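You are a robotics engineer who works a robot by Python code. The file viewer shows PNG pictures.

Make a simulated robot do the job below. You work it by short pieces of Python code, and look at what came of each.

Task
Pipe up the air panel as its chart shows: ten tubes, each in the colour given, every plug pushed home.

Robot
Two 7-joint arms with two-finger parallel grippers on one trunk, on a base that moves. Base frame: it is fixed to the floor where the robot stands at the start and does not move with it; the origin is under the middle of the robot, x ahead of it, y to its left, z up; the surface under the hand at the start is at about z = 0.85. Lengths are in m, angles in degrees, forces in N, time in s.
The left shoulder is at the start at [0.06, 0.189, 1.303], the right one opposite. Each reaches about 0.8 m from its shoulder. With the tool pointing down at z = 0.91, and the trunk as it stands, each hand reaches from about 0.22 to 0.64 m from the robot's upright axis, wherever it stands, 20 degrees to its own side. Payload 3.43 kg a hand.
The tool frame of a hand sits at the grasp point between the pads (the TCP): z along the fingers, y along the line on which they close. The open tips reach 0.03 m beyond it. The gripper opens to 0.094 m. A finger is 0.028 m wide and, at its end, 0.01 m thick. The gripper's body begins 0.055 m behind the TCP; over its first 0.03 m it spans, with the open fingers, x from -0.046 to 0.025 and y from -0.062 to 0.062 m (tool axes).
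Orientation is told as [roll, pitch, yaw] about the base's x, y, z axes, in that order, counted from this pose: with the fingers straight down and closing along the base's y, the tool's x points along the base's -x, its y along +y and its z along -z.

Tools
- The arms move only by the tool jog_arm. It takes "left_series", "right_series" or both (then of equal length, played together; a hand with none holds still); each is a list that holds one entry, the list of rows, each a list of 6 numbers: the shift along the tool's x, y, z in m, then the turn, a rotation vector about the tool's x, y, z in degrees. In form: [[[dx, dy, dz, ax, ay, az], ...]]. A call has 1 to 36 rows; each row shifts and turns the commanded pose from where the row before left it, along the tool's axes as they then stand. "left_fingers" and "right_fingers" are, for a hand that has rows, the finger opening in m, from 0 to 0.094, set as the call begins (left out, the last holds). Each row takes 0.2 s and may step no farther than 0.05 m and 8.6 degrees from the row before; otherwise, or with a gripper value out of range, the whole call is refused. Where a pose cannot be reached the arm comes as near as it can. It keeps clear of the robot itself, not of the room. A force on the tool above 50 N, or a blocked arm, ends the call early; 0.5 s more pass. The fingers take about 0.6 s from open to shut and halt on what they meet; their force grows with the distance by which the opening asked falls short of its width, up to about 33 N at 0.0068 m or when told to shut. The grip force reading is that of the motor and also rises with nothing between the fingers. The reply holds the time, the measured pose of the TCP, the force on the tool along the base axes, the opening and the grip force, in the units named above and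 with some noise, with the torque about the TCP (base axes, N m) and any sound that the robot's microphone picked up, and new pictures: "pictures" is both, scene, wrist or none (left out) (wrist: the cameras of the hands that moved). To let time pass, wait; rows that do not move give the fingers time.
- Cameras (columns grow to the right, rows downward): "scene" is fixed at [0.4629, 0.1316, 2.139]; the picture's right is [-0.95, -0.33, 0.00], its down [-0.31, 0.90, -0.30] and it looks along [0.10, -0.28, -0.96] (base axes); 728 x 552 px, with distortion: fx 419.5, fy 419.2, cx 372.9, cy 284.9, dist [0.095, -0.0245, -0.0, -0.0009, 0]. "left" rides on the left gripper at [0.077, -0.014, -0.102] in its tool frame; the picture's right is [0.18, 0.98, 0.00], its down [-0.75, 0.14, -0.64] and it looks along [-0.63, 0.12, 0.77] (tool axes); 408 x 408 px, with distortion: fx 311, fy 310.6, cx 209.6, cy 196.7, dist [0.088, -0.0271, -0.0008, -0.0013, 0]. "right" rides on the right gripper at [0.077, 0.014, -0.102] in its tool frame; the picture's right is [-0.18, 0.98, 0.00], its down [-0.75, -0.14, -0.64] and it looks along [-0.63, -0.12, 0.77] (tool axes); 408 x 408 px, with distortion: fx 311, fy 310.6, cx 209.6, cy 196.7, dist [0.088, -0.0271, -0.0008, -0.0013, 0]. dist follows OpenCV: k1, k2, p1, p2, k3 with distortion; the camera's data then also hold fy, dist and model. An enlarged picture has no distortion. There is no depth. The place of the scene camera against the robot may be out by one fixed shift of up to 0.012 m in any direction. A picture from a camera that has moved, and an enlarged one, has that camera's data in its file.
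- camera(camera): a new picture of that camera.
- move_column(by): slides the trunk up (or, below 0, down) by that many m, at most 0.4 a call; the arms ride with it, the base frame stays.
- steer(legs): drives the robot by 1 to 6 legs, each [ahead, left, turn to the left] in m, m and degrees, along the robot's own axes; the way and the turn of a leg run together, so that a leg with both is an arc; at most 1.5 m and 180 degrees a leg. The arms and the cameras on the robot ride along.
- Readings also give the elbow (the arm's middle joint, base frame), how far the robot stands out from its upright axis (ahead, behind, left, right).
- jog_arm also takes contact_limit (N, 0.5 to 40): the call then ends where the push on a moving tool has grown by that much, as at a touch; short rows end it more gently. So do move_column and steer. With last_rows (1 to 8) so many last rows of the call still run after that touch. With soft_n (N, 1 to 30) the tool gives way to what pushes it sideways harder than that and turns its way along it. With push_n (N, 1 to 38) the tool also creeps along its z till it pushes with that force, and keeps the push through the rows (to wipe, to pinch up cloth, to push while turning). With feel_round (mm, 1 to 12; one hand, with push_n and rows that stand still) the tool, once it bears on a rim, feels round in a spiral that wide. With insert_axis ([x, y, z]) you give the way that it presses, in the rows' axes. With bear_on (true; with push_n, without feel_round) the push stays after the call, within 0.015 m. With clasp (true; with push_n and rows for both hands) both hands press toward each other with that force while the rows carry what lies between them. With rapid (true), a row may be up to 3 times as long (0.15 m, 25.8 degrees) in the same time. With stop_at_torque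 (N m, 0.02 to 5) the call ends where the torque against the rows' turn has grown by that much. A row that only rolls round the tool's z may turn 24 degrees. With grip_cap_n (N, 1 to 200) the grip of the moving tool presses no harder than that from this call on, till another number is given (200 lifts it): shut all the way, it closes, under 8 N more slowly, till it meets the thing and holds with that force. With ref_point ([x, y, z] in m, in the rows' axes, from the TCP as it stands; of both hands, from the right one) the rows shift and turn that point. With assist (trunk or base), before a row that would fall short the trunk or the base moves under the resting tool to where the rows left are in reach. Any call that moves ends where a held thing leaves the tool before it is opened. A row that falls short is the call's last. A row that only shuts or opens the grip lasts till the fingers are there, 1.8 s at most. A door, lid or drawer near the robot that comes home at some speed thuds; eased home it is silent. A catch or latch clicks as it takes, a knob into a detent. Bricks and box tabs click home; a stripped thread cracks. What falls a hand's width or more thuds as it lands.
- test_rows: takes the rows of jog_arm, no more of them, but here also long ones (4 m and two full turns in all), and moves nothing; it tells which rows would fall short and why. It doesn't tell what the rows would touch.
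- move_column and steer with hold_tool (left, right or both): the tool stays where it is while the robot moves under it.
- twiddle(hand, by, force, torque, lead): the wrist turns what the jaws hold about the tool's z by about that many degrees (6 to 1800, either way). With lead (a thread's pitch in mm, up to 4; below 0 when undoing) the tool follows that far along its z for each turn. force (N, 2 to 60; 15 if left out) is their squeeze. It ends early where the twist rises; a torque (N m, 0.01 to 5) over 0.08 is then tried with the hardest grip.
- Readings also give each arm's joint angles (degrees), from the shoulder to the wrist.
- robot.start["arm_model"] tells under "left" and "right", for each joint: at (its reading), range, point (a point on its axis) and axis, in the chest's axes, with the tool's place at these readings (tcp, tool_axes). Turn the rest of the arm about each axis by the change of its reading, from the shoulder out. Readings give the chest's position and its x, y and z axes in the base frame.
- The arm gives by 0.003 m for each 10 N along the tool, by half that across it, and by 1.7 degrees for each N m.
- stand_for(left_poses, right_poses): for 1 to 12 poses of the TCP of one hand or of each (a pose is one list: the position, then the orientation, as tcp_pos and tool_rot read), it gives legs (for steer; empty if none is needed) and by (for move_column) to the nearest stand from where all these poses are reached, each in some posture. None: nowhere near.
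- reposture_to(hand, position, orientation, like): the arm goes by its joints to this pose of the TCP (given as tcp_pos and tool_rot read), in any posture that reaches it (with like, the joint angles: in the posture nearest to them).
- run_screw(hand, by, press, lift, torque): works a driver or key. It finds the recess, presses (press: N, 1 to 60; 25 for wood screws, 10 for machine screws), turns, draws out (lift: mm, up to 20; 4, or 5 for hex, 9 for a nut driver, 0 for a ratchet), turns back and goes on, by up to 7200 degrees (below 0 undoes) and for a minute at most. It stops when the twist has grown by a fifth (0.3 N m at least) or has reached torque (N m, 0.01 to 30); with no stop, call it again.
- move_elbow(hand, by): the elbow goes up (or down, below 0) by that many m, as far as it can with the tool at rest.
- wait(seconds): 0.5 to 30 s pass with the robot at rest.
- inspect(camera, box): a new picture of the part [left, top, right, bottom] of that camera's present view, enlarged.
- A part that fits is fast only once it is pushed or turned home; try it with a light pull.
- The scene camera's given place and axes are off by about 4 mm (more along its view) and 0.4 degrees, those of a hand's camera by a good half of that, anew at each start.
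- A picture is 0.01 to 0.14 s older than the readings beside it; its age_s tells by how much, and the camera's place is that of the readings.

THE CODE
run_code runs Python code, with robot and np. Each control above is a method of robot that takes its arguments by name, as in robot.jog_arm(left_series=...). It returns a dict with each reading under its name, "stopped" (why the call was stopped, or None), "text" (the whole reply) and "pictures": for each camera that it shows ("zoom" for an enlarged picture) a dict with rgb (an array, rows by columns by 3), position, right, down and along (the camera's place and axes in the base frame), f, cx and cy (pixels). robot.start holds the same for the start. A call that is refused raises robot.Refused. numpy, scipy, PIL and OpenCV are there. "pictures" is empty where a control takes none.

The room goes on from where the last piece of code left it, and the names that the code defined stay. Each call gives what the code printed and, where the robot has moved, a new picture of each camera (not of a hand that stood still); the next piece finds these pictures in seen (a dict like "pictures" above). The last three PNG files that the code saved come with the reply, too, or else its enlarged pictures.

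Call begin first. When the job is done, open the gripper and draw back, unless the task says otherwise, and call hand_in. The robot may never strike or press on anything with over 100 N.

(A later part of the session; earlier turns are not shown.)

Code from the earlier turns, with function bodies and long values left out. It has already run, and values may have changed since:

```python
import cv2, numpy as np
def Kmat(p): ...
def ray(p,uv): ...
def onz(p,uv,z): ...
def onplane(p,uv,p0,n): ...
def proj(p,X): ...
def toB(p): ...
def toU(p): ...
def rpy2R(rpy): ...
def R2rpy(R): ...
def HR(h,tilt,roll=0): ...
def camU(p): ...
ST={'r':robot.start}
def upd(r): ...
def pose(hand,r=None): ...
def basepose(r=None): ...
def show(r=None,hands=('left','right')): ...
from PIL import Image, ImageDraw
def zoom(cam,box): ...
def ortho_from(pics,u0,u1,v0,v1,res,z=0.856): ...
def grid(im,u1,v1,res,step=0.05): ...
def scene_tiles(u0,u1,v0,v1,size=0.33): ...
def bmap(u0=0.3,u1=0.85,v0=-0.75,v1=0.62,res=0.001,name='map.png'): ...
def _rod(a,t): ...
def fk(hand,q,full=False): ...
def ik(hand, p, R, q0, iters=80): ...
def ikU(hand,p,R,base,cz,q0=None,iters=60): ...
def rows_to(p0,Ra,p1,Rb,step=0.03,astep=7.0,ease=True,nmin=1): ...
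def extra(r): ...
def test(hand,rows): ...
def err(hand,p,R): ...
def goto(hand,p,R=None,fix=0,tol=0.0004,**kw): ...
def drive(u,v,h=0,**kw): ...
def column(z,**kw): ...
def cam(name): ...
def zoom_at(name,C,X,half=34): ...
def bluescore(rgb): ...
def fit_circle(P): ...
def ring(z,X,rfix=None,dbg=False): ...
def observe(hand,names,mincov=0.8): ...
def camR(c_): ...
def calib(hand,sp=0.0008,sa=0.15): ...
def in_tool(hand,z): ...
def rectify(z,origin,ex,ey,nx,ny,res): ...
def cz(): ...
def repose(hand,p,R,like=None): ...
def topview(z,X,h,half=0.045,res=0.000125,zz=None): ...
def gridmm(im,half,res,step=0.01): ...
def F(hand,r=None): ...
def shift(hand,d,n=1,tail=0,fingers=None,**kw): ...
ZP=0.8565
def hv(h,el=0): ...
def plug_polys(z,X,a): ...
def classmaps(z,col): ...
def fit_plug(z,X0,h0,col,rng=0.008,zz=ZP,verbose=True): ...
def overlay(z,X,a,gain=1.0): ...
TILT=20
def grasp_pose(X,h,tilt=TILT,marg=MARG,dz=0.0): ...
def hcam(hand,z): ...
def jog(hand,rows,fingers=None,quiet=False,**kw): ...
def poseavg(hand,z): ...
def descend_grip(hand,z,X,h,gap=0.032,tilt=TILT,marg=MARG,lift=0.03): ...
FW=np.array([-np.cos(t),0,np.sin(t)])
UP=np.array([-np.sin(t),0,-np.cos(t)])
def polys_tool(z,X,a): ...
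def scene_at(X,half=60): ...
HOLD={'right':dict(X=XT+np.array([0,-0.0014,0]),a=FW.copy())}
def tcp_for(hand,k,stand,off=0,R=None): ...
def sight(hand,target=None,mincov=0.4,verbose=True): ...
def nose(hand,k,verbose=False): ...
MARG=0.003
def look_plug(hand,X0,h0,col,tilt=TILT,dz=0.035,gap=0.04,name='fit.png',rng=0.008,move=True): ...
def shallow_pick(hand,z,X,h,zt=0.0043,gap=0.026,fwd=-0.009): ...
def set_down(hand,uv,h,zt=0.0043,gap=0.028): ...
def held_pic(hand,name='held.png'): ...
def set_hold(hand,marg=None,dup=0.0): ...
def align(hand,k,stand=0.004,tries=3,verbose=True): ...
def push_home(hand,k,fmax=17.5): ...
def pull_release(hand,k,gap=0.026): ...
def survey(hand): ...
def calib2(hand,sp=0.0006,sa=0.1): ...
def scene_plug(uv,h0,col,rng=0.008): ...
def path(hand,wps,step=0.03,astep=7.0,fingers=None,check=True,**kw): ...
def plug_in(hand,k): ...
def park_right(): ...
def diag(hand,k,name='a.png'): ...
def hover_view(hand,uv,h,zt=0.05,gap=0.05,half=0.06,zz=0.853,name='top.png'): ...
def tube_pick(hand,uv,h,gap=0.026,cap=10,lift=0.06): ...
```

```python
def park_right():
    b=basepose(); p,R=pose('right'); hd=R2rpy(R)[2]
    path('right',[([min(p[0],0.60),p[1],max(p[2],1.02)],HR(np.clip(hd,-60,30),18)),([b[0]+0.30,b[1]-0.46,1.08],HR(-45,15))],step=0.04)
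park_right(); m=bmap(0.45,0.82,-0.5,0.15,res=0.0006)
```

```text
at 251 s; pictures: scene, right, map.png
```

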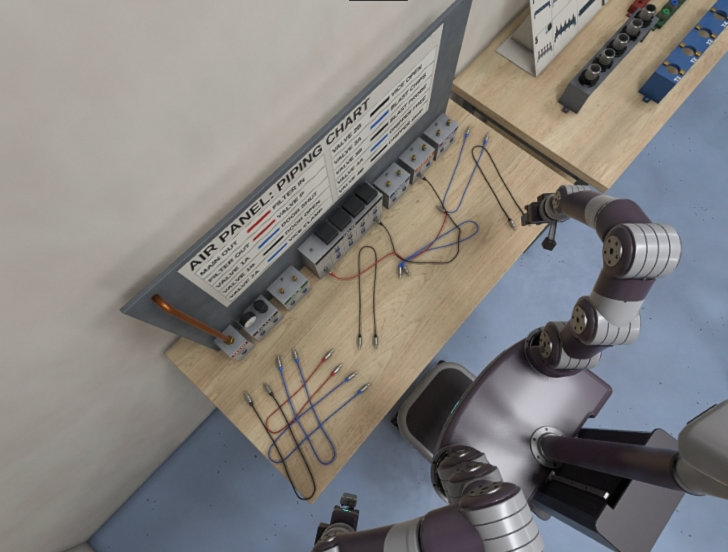

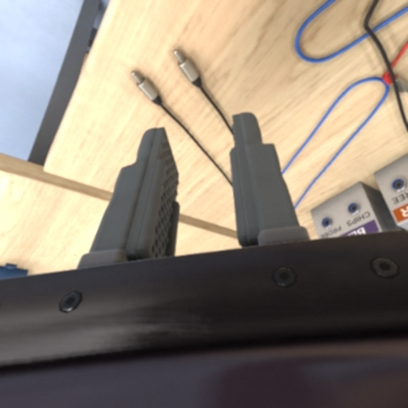

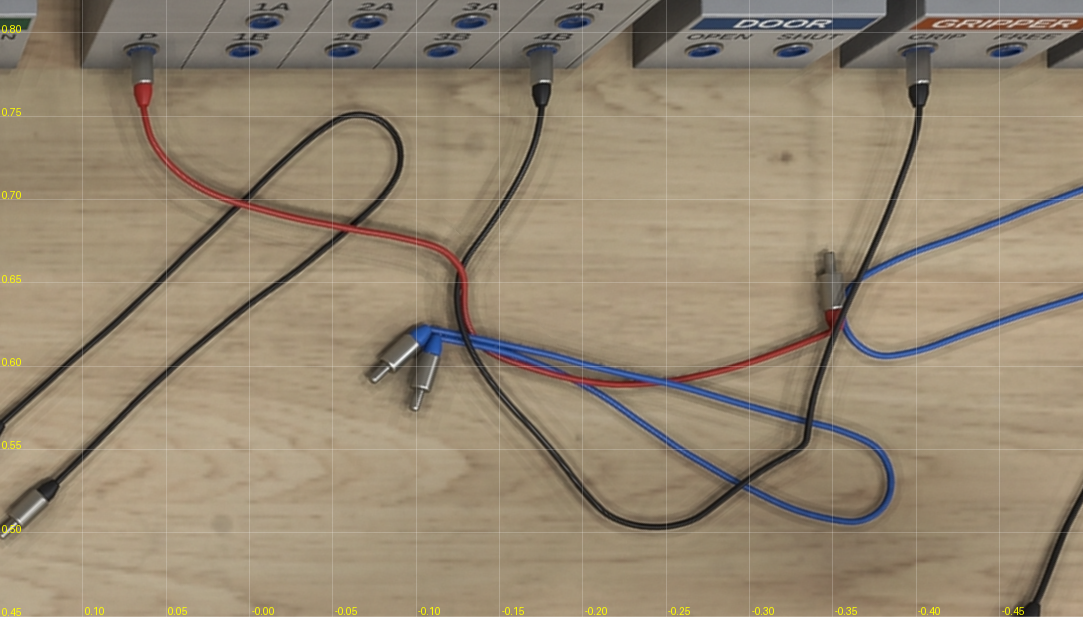

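```python
goto('right',[0.56,-0.30,1.0],HR(-60,8))
z=hover_view('right',[0.607,-0.30],-72,gap=0.04,zt=0.045); show(hands=['right'])
```

```text
t 254.7 stopped None base [0.0921 0.0808 0.34  ] chest z 1.1704
  right [ 0.6081 -0.3005  0.9224] [  0.3   0.  -72.1] F [0.5 0.3 0.2] gap 0.0403 grip 0.1 q [22.8, 54.5, 8.6, 74.3, 0.1, 42.4, 49.4]
at 255 s; pictures: scene, right, top.png
```

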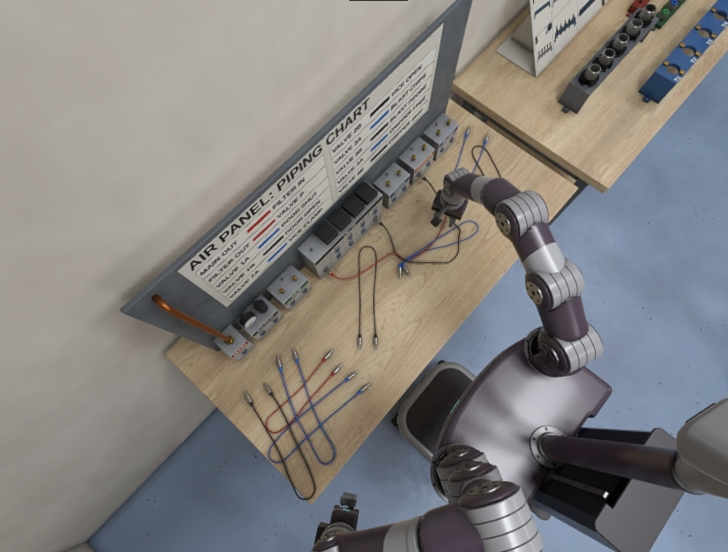

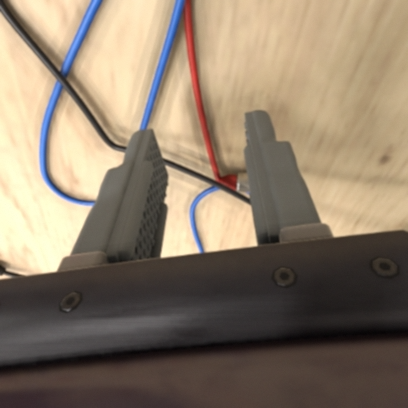

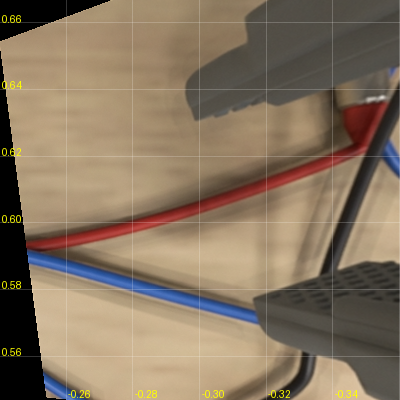

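```python
tube_pick('right',[0.606,-0.303],-72,gap=0.015,lift=0.004)
path('right',[([0.645,-0.255,0.886],HR(-72,0)),([0.67,-0.235,0.886],HR(-72,0))],step=0.01); print(F('right'))
jog('right',[[0]*6]*3,0.024,grip_cap_n=200); shift('right',[0,0,0.05],n=3)
park_right(); m=bmap(0.45,0.82,-0.5,0.15,res=0.0007)
```

```text
touch 0.0
gap 0.0034 12.3
gap 0.0034 [0.1 0.3 0.1]
[ 1.5769  0.1159 -0.5   ]
at 270 s; pictures: scene, right, map.png
```

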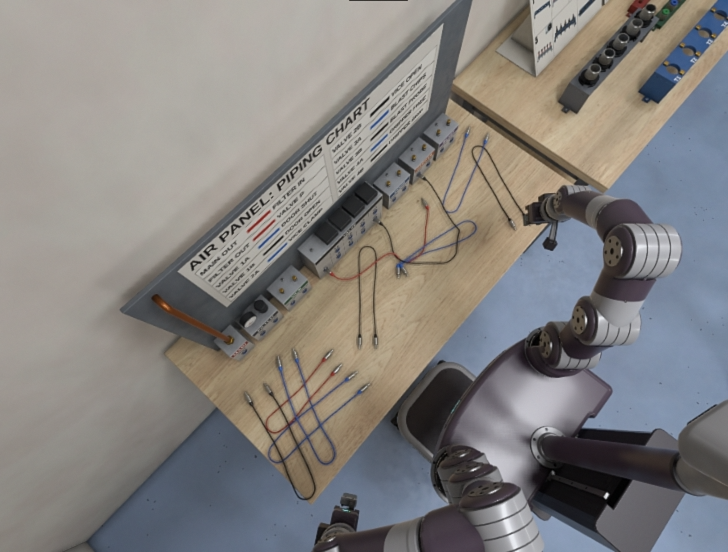

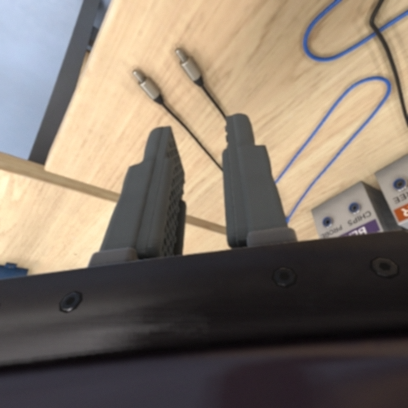

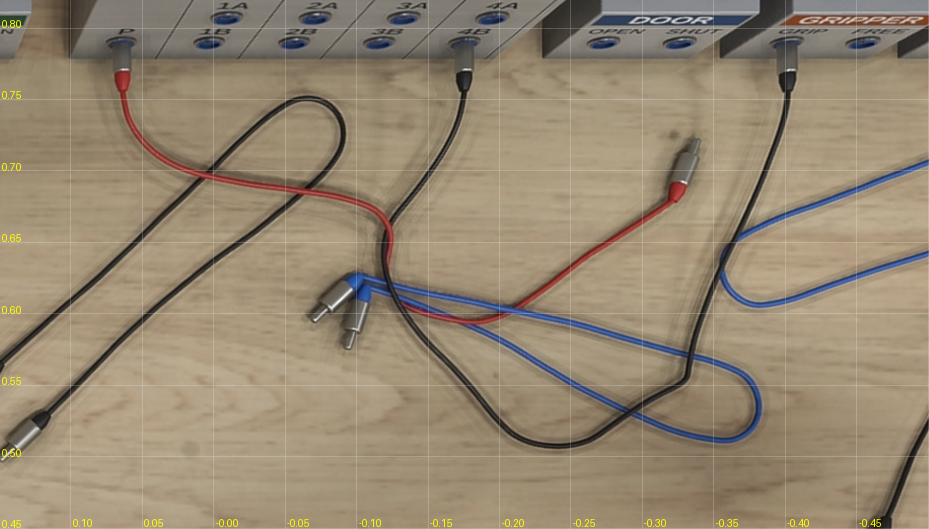

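```python
X0,h0,im=scene_plug([0.716,-0.336],-22,'red')
goto('right',[0.62,-0.30,1.0],HR(h0,TILT))
z,X,h,ql=look_plug('right',X0,h0,'red',gap=0.034)
if ql>140:
    descend_grip('right',z,X,h,gap=0.028,marg=MARG); set_hold('right'); held_pic('right')
    path('right',[([0.69,-0.33,0.975],HR(-30,TILT)),([0.70,-0.385,0.975],HR(-55,TILT))],step=0.01,contact_limit=3); show(hands=['right'])
```

```text
plug [ 0.7103 -0.3339  0.8565] -23.3 shift [-5.7  2.1 -1.3] quality 182
goto off [-0.0019  0.0033  0.0015] 0.4233137157061748
plug [ 0.71   -0.3323  0.8565] -23.2 shift [-2.2  1.6  0.1] quality 198
touch z err 0.1 mm
gap 0.0114 grip 32.7 F [-0.6 -0.4  0.1]
lifted gap 0.0114 F [-0.7  0.  -0.6]
t 285.5 stopped None base [0.0921 0.0808 0.34  ] chest z 1.1706
  right [ 0.6997 -0.3867  0.9746] [  0.2 -20.  -55.3] F [ 0.4  0.2 -0.9] gap 0.0115 grip 32.9 q [23.4, 63.8, 2.1, 54.1, -14.9, 43.5, 41.2]
at 286 s; pictures: scene, right, fit.png, held.png
```

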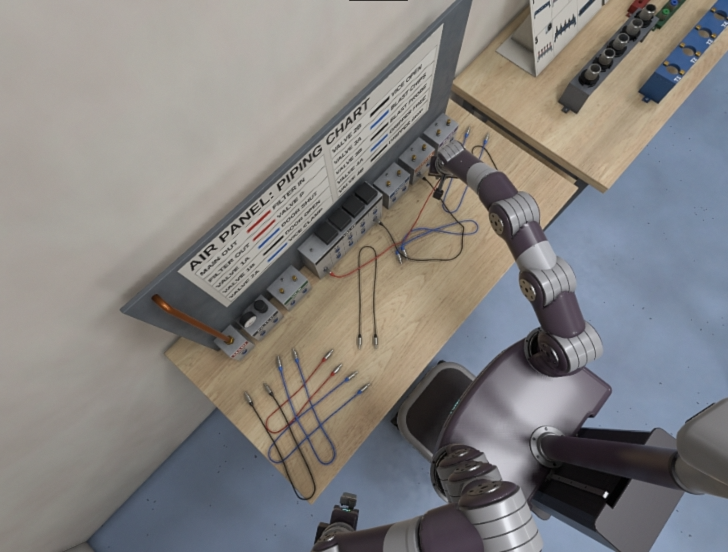

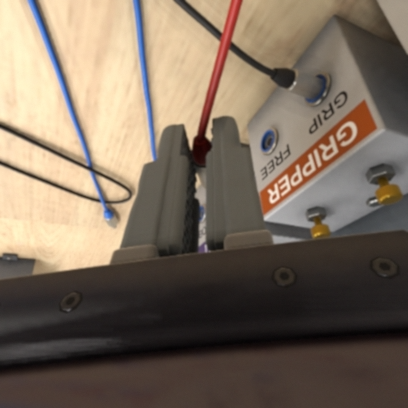

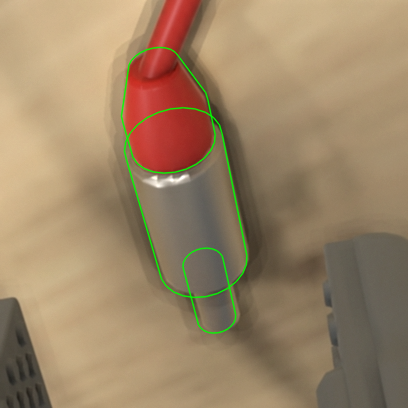

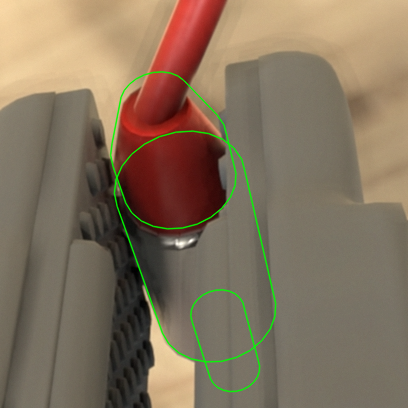

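```python
z=scene_at([0.64,-0.14,0.87],half=60); Image.fromarray(z['rgb']).save('a.png')
```

```text
at 286 s; pictures: a.png
```

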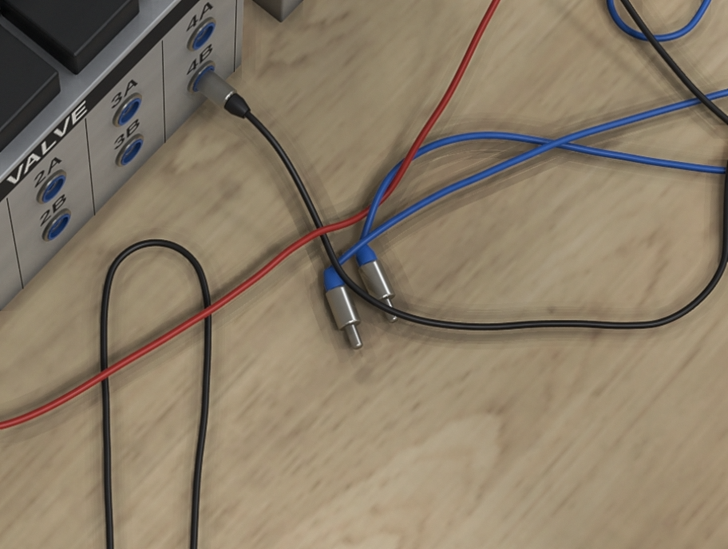

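```python
def lay_down(hand,X,h,gap=0.028):
    p,R=grasp_pose(np.array([X[0],X[1],ZP]),h,TILT,MARG)
    path(hand,[(p+[0,0,0.05],R),(p+[0,0,0.006],R)],step=0.015)
    r=shift(hand,[0,0,-0.009],n=9,contact_limit=2,quiet=True); print('touch' if r['stopped'] else 'no touch')
    jog(hand,[[0]*6]*2,0.016); jog(hand,[[0]*6]*2,gap); shift(hand,[0,0,0.05],n=3)
lay_down('right',[0.715,-0.335],-60)
park_right(); m=bmap(0.45,0.82,-0.45,0.05,res=0.0005)
```

```text
touch
at 297 s; pictures: scene, right, map.png
```

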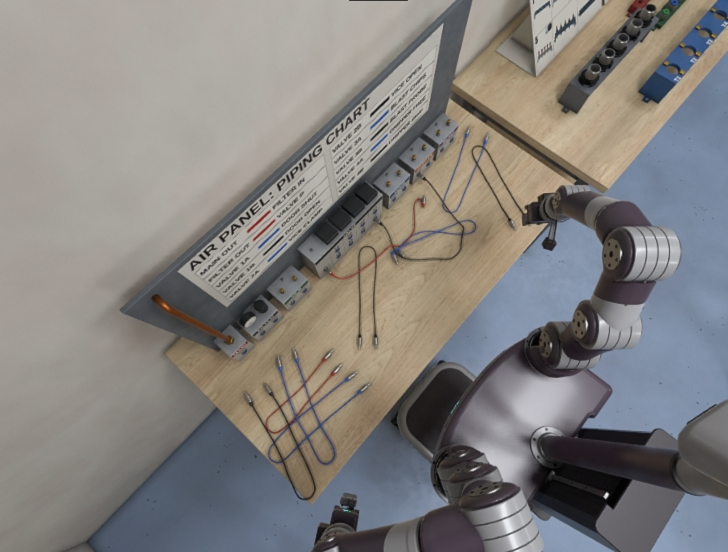

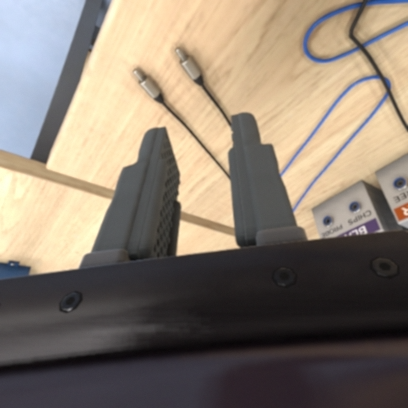

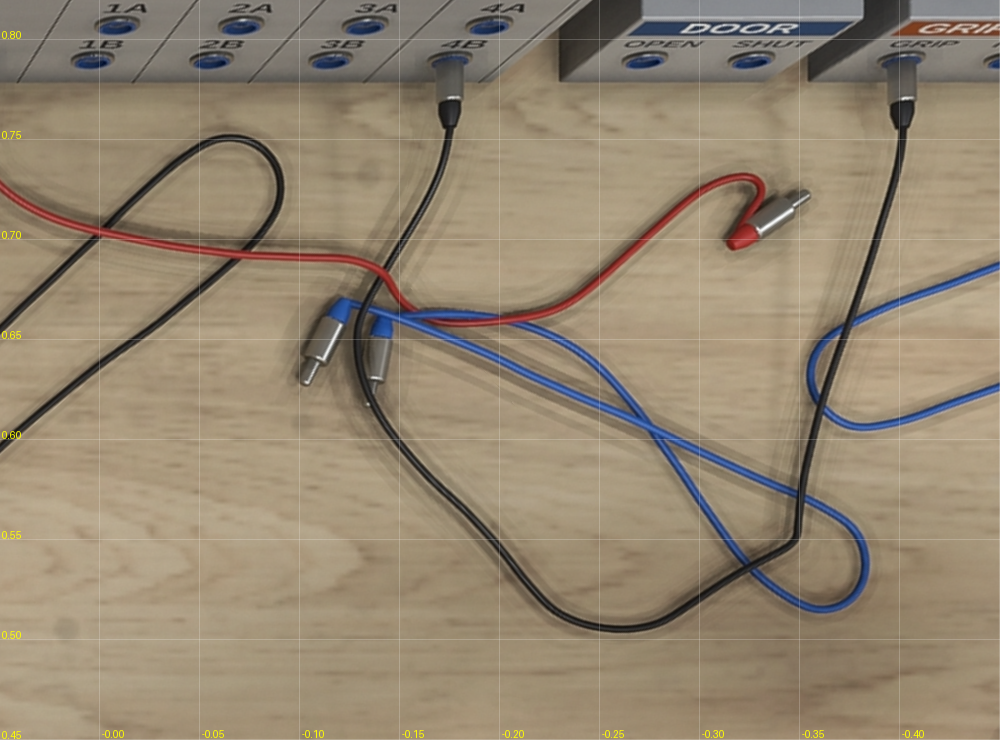

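```python
goto('right',[0.55,-0.29,1.0],HR(10,12))
z=hover_view('right',[0.603,-0.273],52,gap=0.04,zt=0.045,zz=0.855); show(hands=['right'])
tube_pick('right',[0.603,-0.273],52,gap=0.03,lift=0.03,cap=15)
Image.fromarray(cam('right')['rgb']).save('a.png')
path('right',[([0.585,-0.30,0.98],HR(35,10)),([0.55,-0.28,1.13],HR(10,28))],step=0.012,contact_limit=4); show(hands=['right'])
z=scene_at([0.6,-0.22,0.9],half=100); Image.fromarray(z['rgb']).save('b.png')
```

```text
t 300.9 stopped None base [0.0921 0.0808 0.34  ] chest z 1.1702
  right [ 0.6034 -0.2726  0.9244] [ 0.1  0.2 51.9] F [ 0.3 -0.4  0.5] gap 0.0402 grip 0.0 q [19.9, 49.4, 15.0, 74.4, -0.2, 41.2, -71.7]
touch 0.0011
gap 0.0038 17.3
gap 0.0038 [-0.4  0.2 -1.1]
t 318.5 stopped None base [0.0921 0.0808 0.34  ] chest z 1.1715
  right [ 0.5494 -0.2783  1.1314] [ -0.1 -27.6  10.1] F [-0.2 -0.8  0.4] gap 0.0038 grip 17.2 q [31.3, 8.4, 17.7, 102.6, 32.9, 34.1, -66.1]
at 319 s; pictures: scene, right, top.png, a.png, b.png
```

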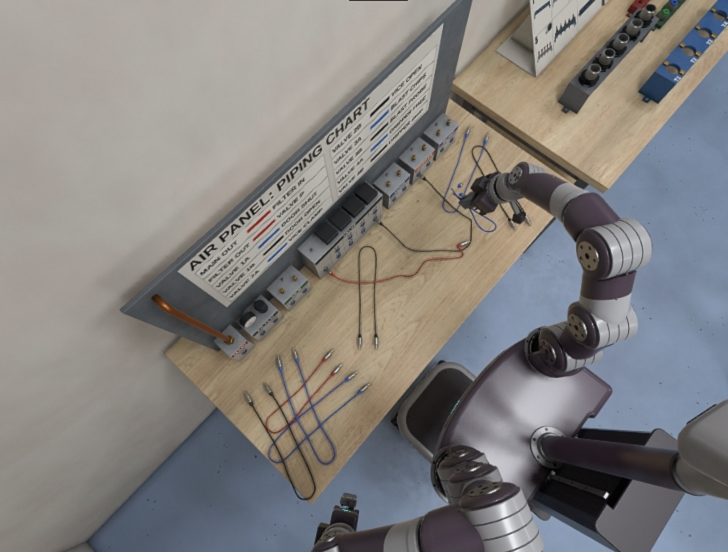

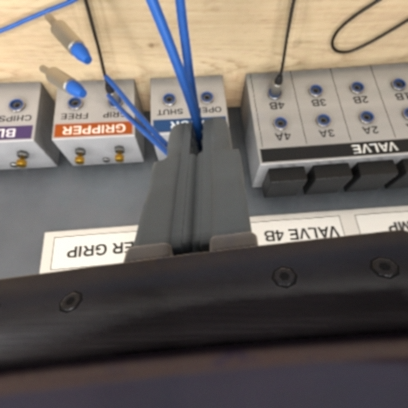

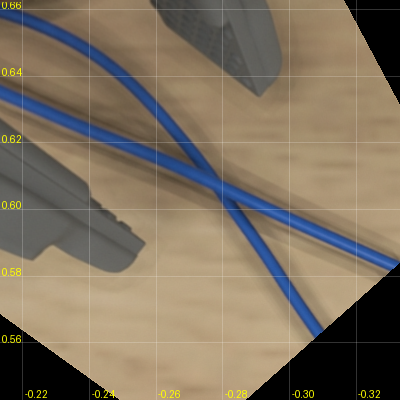

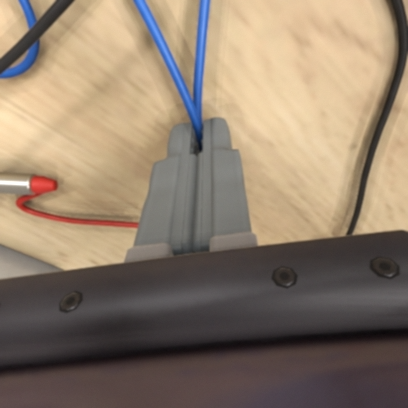

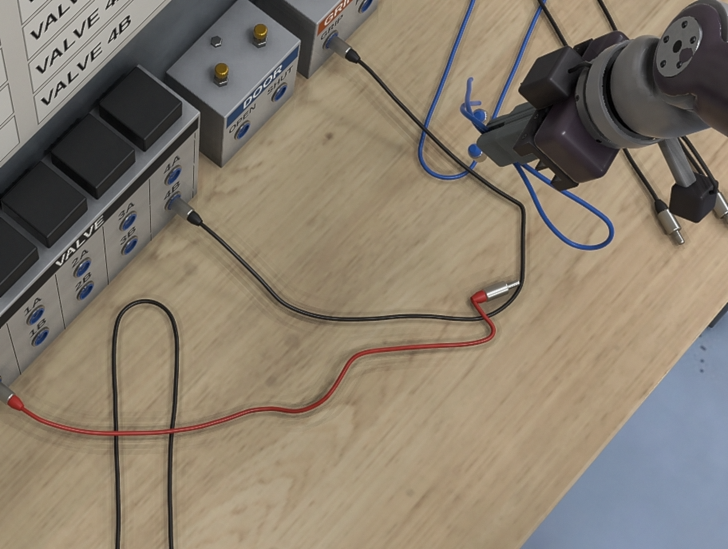

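```python
path('right',[([0.45,-0.13,1.11],HR(70,8))],step=0.012,astep=4)
upd(robot.wait(seconds=4))
z=scene_at([0.45,-0.08,0.95],half=100); Image.fromarray(z['rgb']).save('b.png'); show(hands=['right'])
```

```text
t 330.1 stopped None base [0.0921 0.0808 0.34  ] chest z 1.1715
  right [ 0.449  -0.1287  1.11  ] [-0.2 -8.  69.8] F [ 0.2  0.7 -0.4] gap 0.0038 grip 16.9 q [9.4, -2.9, 19.9, 116.0, 10.9, 45.8, -86.7]
at 330 s; pictures: scene, right, b.png
```

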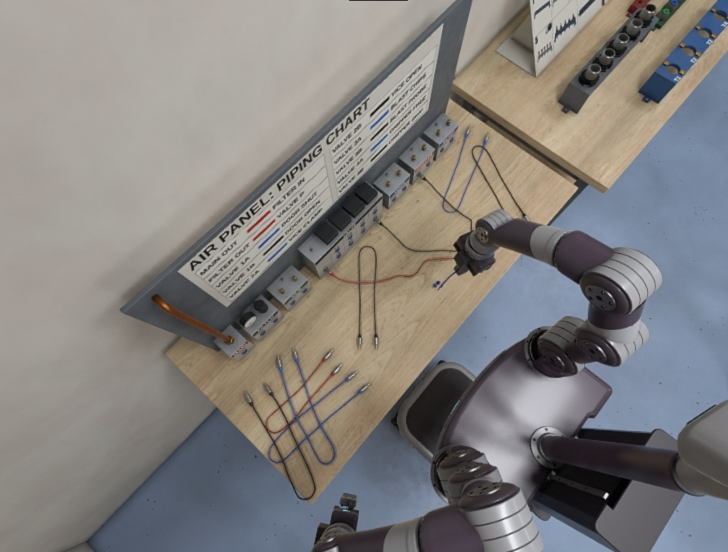

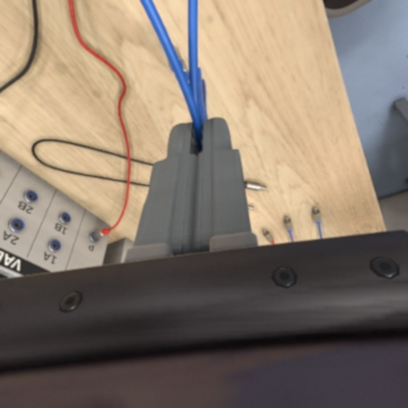

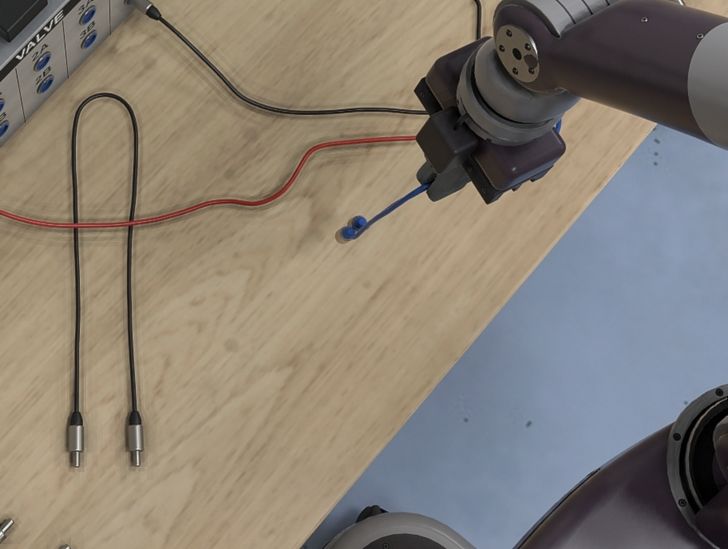

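```python
path('right',[([0.435,-0.08,1.09],HR(80,5)),([0.435,-0.10,1.03],HR(85,0)),([0.435,-0.17,0.96],HR(88,0)),([0.435,-0.215,0.886],HR(88,0))],step=0.012,astep=4)
jog('right',[[0]*6]*4,0.04,grip_cap_n=200); shift('right',[0,0,0.08],n=4)
park_right(); m=bmap(0.33,0.82,-0.5,0.25,res=0.0008)
```

```text
at 349 s; pictures: scene, right, map.png
```

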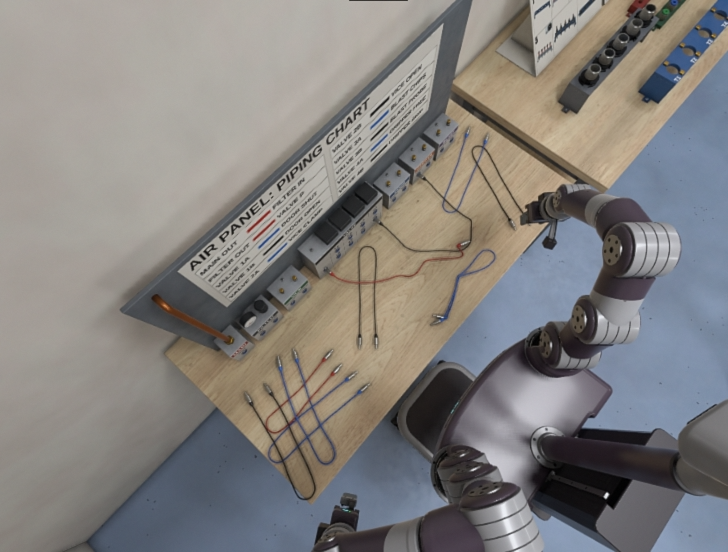

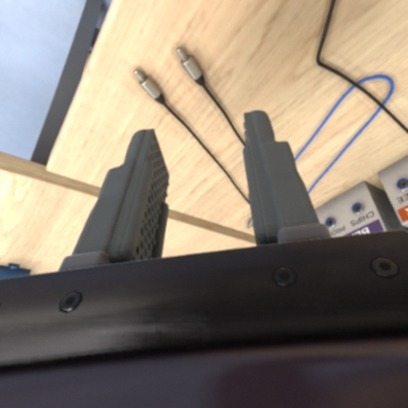

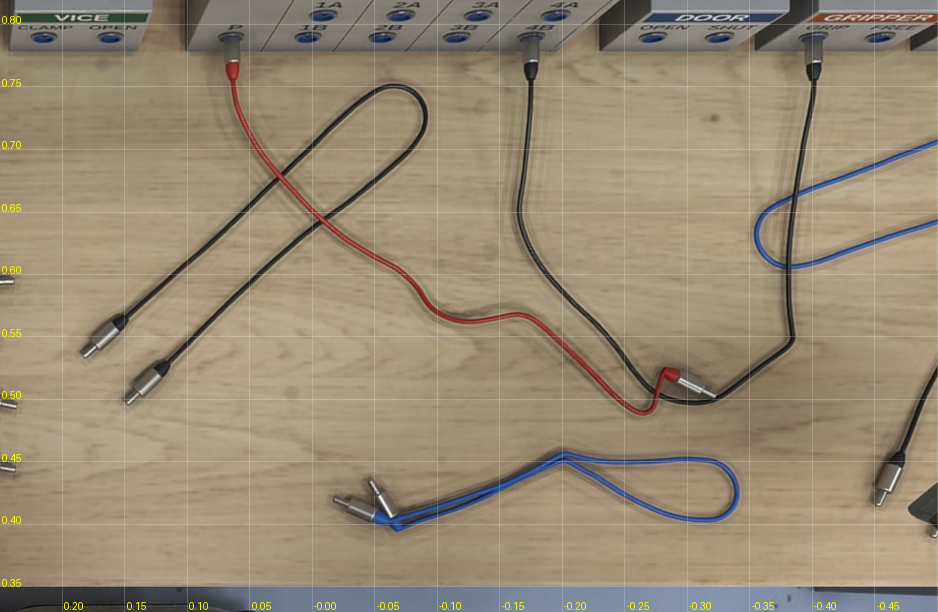

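```python
X0,h0,im=scene_plug([0.508,-0.311],-120,'red')
p,R=grasp_pose(X0,h0,TILT,MARG,dz=0.035); print(ikU('right',p,R,basepose(),cz())[:2])
goto('right',[0.50,-0.29,1.0],HR(h0,12))
z,X,h,ql=look_plug('right',X0,h0,'red',gap=0.04); show(hands=['right'])
def foot(hand,z,X,h,gap,name='foot.png',half=0.045,tilt=TILT):
    res=half/200; c0=X-0.015*hv(h); zw=hcam(hand,zoom(hand,[110,10,300,200]))
    im=ortho_from([zw],c0[0]-half,c0[0]+half,c0[1]-half,c0[1]+half,res,z=0.853).copy()
    a=hv(h); b=np.array([-a[1],a[0],0])
    for s in (1,-1):
        P=np.array([X+f*a+s*l*b for f,l in [(-MARG,gap/2),(-MARG,gap/2+0.011),(-MARG-0.028,gap/2+0.011),(-MARG-0.028,gap/2)]])
        cv2.polylines(im,[np.c_[(c0[1]+half-P[:,1])/res,(c0[0]+half-P[:,0])/res].astype(np.int32)],True,(0,255,0),1,cv2.LINE_AA)
    grid(im,c0[0]+half,c0[1]+half,res,step=0.02).save(name)
foot('right',z,X,h,0.018)
```

```text
plug [ 0.5083 -0.3109  0.8565] -115.1 shift [0.3 0.1 4.9] quality 251
(array([ 16.6626,  39.968 ,  23.3283,  89.1552, -35.045 ,  36.0077, 128.8586]), np.float64(3.607349646430062e-16))
goto off [ 0.0006 -0.0041 -0.0009] 0.513208160408424
plug [ 0.5111 -0.3067  0.8565] -114.9 shift [0.9 4.3 0.2] quality 200
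t 352.7 stopped None base [0.0921 0.0808 0.34  ] chest z 1.1705
  right [ 0.5212 -0.2883  0.9179] [   0.1  -20.  -115.5] F [ 0.5 -0.6  0. ] gap 0.0397 grip 0.1 q [16.3, 40.5, 22.4, 89.1, -34.4, 36.4, 128.7]
at 353 s; pictures: scene, right, fit.png, foot.png
```

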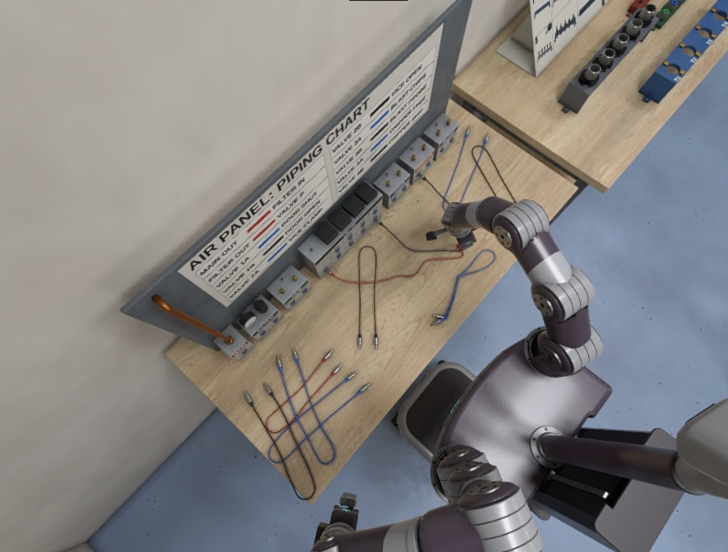

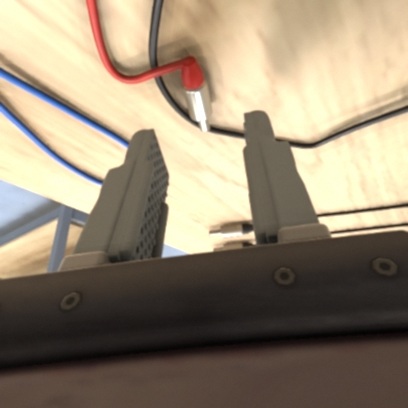

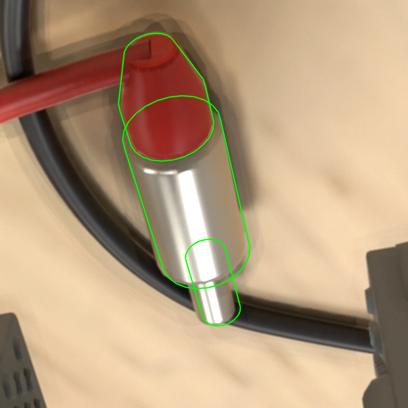

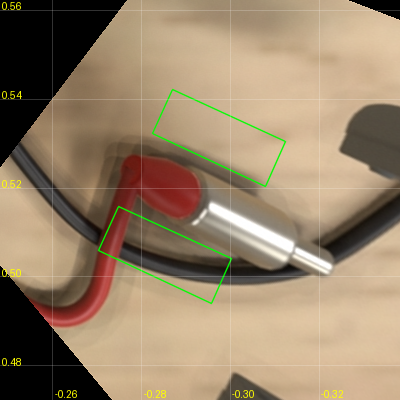

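```python
shallow_pick('right',z,X,h,fwd=-0.006,gap=0.022,zt=0.0047)
goto('right',[0.55,-0.29,0.92],HR(-90,0),step=0.012)
set_down('right',[0.63,-0.28],-60)
z,X,h,ql=look_plug('right',np.array([0.63,-0.28,0])+0.006*hv(-60),-60,'red',rng=0.012); foot('right',z,X,h,0.026)
```

```text
no touch 0.0037000000000000366
gap 0.0119 10.2
gap 0.0119
touch 0.0046
plug [ 0.6311 -0.2844  0.8565] -60.8 shift [-1.9  0.8 -0.8] quality 213
at 369 s; pictures: scene, right, fit.png, foot.png
```

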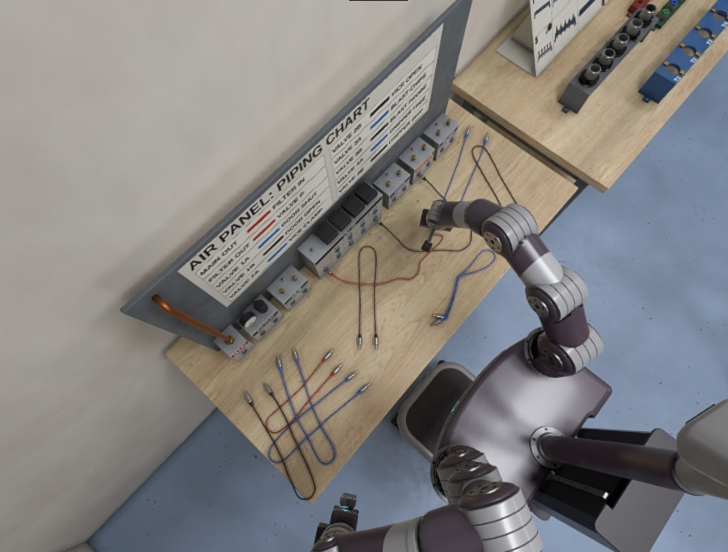

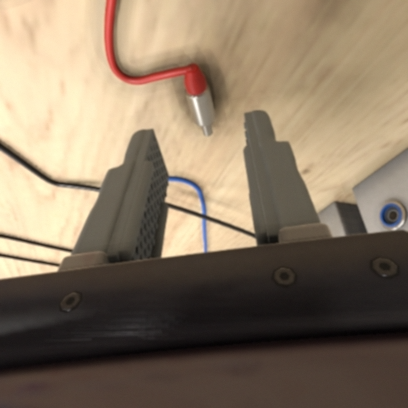

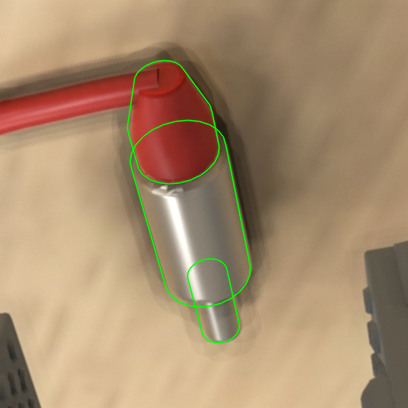

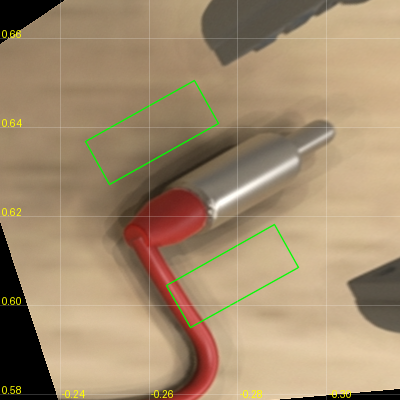

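```python
descend_grip('right',z,X,h,gap=0.022,marg=0.002); set_hold('right',0.002); held_pic('right')
path('right',[([0.62,-0.26,1.02],HR(-40,25)),([0.62,-0.10,1.17],HR(0,40))],step=0.016,astep=5)
drive(0.09,0.27); show()
print(ikU('right',*tcp_for('right','FOUT',0.015),basepose(),cz())[:2])
```

```text
touch z err 0.9 mm
gap 0.0116 grip 32.9 F [0.7 0.3 0.1]
lifted gap 0.0116 F [-0.4  0.1 -0.9]
t 382.9 stopped None base [0.0883 0.2713 0.14  ] chest z 1.1701
  left [0.2823 0.6934 1.158 ] [-0.1  0.3 30.7] F [ 0.4  0.1 -0.1] gap 0.0943 grip 0.0 q [60.1, 5.3, -12.4, 132.2, 0.1, 55.1, -29.5]
  right [0.6172 0.0911 1.1704] [ -0.3 -40.    0.1] F [ 0.4  1.5 -0.5] gap 0.0117 grip 33.3 q [-1.5, 9.8, 6.2, 112.8, -6.3, 11.3, 7.4]
(array([-22.0824,  67.5326,   8.1392,  49.565 , -12.3918,  36.802 ,  30.9877]), np.float64(2.356394277697762e-16))
at 383 s; pictures: scene, right, left, held.png
```

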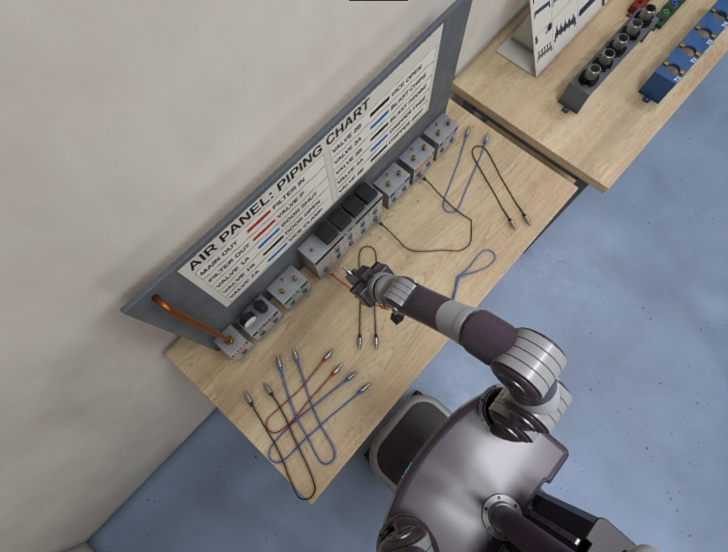

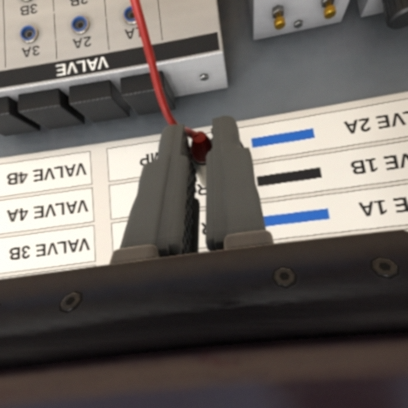

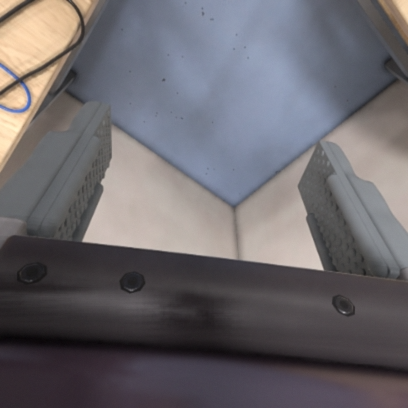

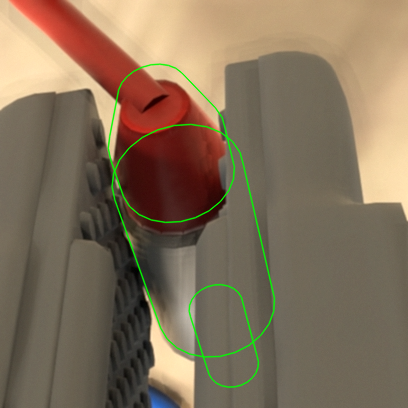

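```python
set_hold('right',0.003)
path('right',[([0.66,0.20,1.04],HR(0,22))],step=0.016,astep=5); survey('right')
path('right',[([0.66,0.28,1.03],HR(0,22))],step=0.016,astep=5); survey('right')
p,R=tcp_for('right','FOUT',0.015)
path('right',[([0.69,0.29,0.96],HR(0,TILT)),(p,R)],step=0.016,astep=5); print(nose('right','FOUT',True))
diag('right','FOUT')
```

```text
{'FIN': [0.1, 1.8, 8.51], 'FOUT': [0.6, 1.7, 8.43], 'VCLAMP': [1.1, 1.6, 8.43], 'VOPEN': [1.4, 1.5, 8.49]}
{'MAIN': [1.4, 0.3, 8.53], 'FIN': [0.7, 0.2, 8.48], 'VCLAMP': [1.1, -0.1, 8.55], 'VOPEN': [1.1, -0.2, 8.54]}
rings  FIN(0.1,2.5 r8.42 c1.0) VCLAMP(1.5,2.4 r8.50 c1.0) VOPEN(2.0,2.4 r8.54 c1.0) | corr [-1.5 -0.6 -1.3] cost 2.9
(array([-16.1794,  -2.7995,  -1.1991]), array([ -0.1119, -19.5372,   0.1387]))
rings  FIN(0.1,2.5 r8.42 c1.0) VCLAMP(1.5,2.4 r8.50 c1.0) VOPEN(2.0,2.4 r8.54 c1.0) | corr [-1.5 -0.6 -1.3] cost 3.0
mm/px 0.06668235663293323
at 392 s; pictures: scene, right, a.png
```

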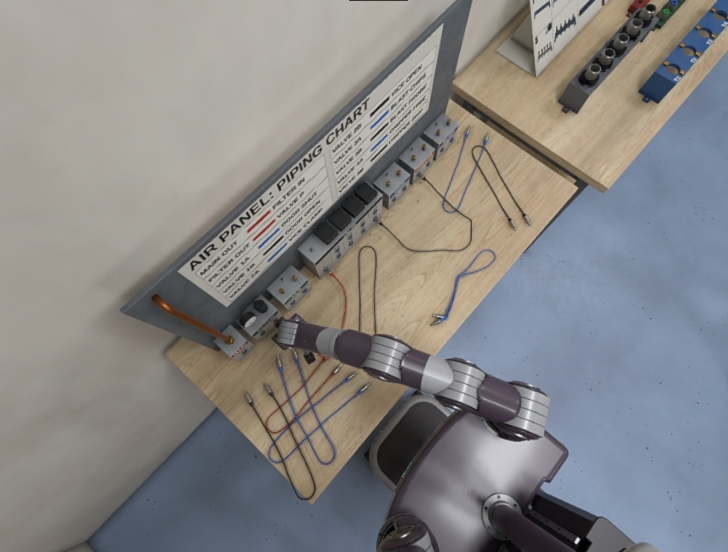

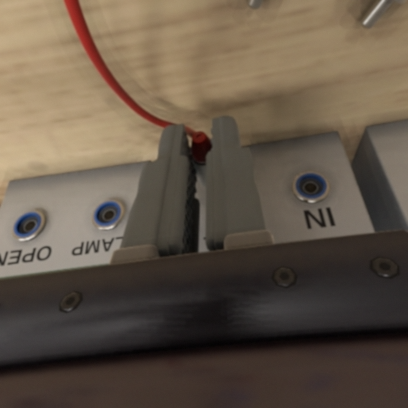

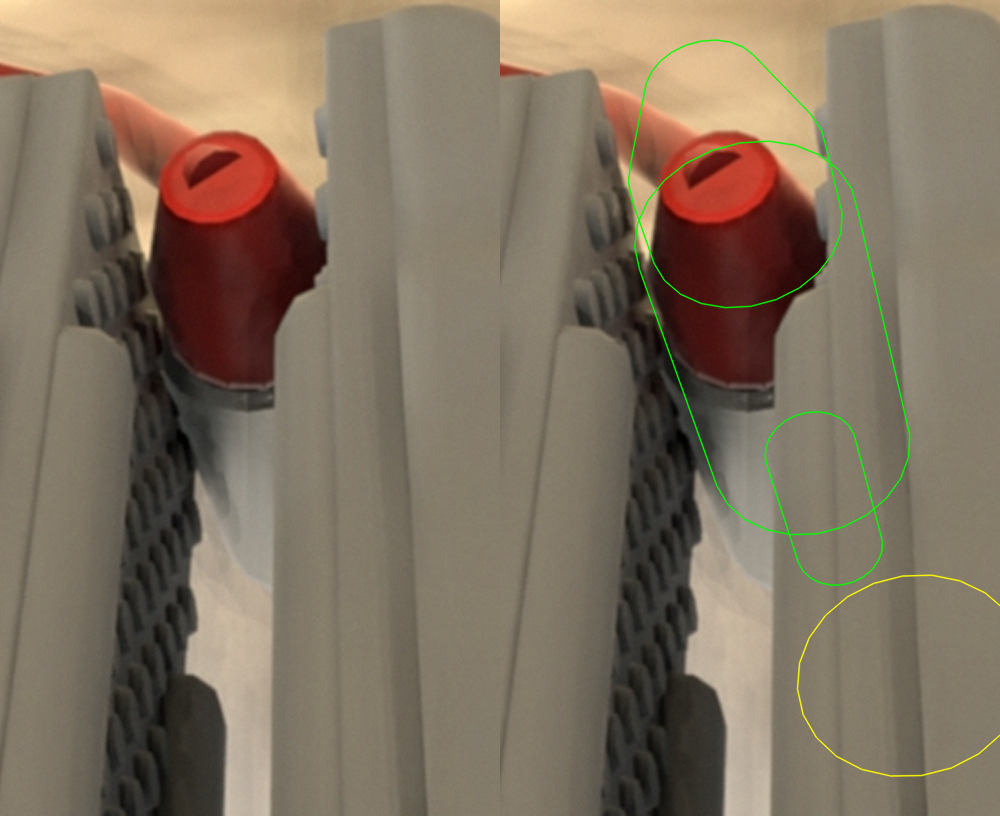

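```python
p,R=tcp_for('right','FOUT',0.010,np.array([0,0.022,0])); goto('right',p,R,step=0.01)
r=shift('right',[0.018,0,0],n=24,contact_limit=2,quiet=True); print(r['stopped'],F('right'))
print(nose('right','FOUT',True)); print(ST['r']['right_finger_gap'])
diag('right','FOUT')
shift('right',[-0.008,0,0],n=2,tail=1)
```

```text
stopped in row 16 (right hand): the force on the tool changed by as much as was asked; the commanded pose now lies on the row's line, as far along as the tool got [-0.3154 -0.0232  0.4   ]
rings  FIN(0.6,0.5 r8.44 c0.8) VCLAMP(1.5,0.4 r8.58 c1.0) | corr [-0.9 -0.8  0.1] cost 2.6
(array([-0.8968, 22.3805, -0.1328]), array([ -0.0854, -20.2371,   0.0132]))
0.0117
rings  FIN(0.6,0.5 r8.43 c0.8) VCLAMP(1.5,0.4 r8.58 c1.0) | corr [-0.9 -0.8  0.1] cost 2.6
mm/px 0.06668235663293323
at 398 s; pictures: scene, right, a.png
```

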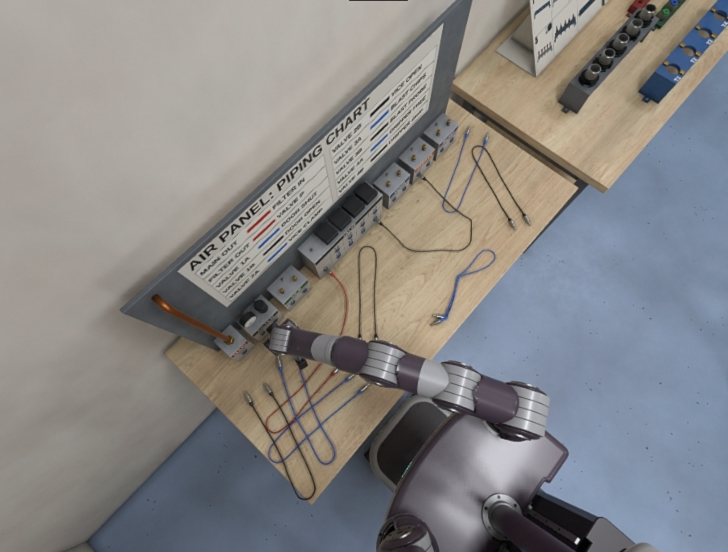

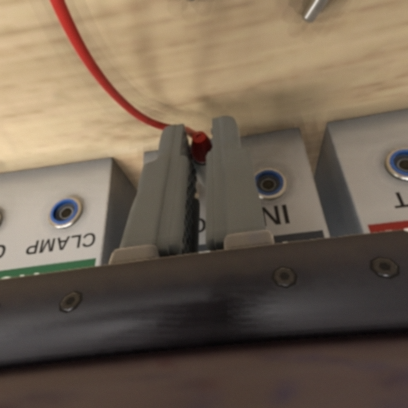

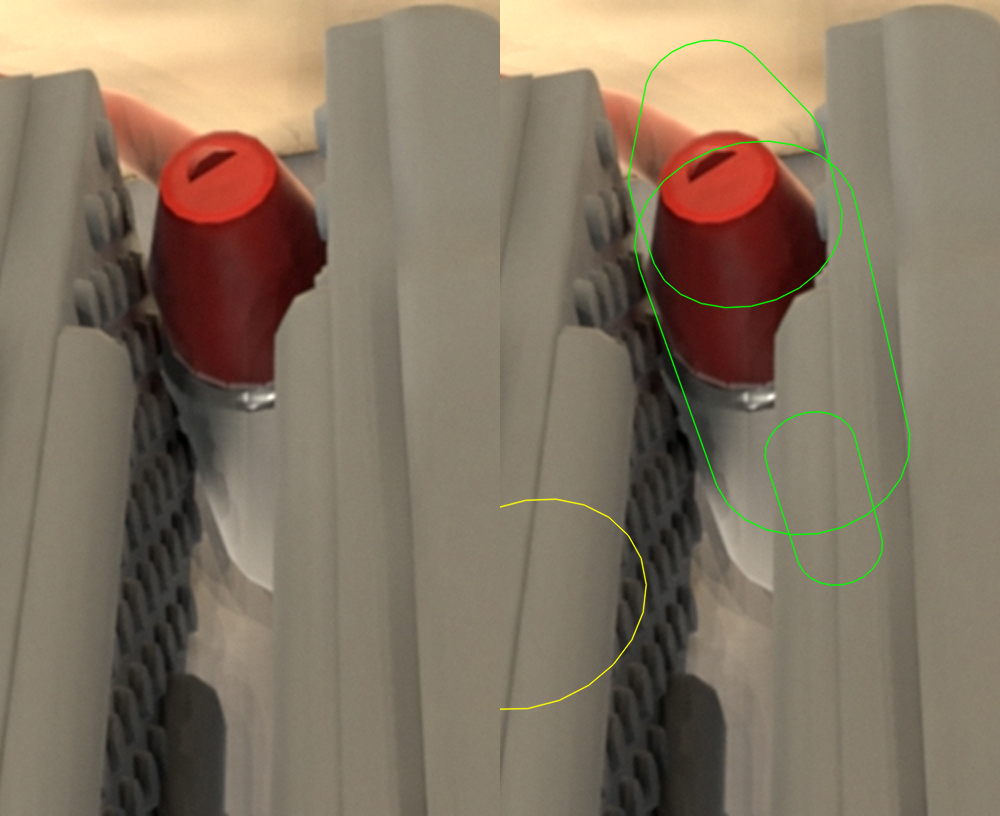

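```python
HOLD['right']['X']=HOLD['right']['X']+0.003*FW+0.0014*UP
p,R=tcp_for('right','FOUT',0.008); goto('right',p,R,step=0.01)
ok=plug_in('right','FOUT')
if not ok: diag('right','FOUT')
```

```text
rings  FIN(1.2,1.1 r8.41 c1.0) VCLAMP(2.5,1.0 r8.52 c1.0) VOPEN(2.9,0.9 r8.56 c1.0) | corr [-1.4 -1.7 -0.1] cost 3.7
aligned, last error [ 0.1 -0.4  0.2] rings 3
first touch at [ 3.4  0.3 -0.9] F [-0.3 -0.6 -1. ]
looks to be on the face
rings  FIN(1.1,1.3 r8.49 c1.0) VCLAMP(1.7,1.2 r8.58 c1.0) | corr [-0.6 -1.3 -0.8] cost 1.3
mm/px 0.06668235663293323
at 403 s; pictures: scene, right, a.png
```

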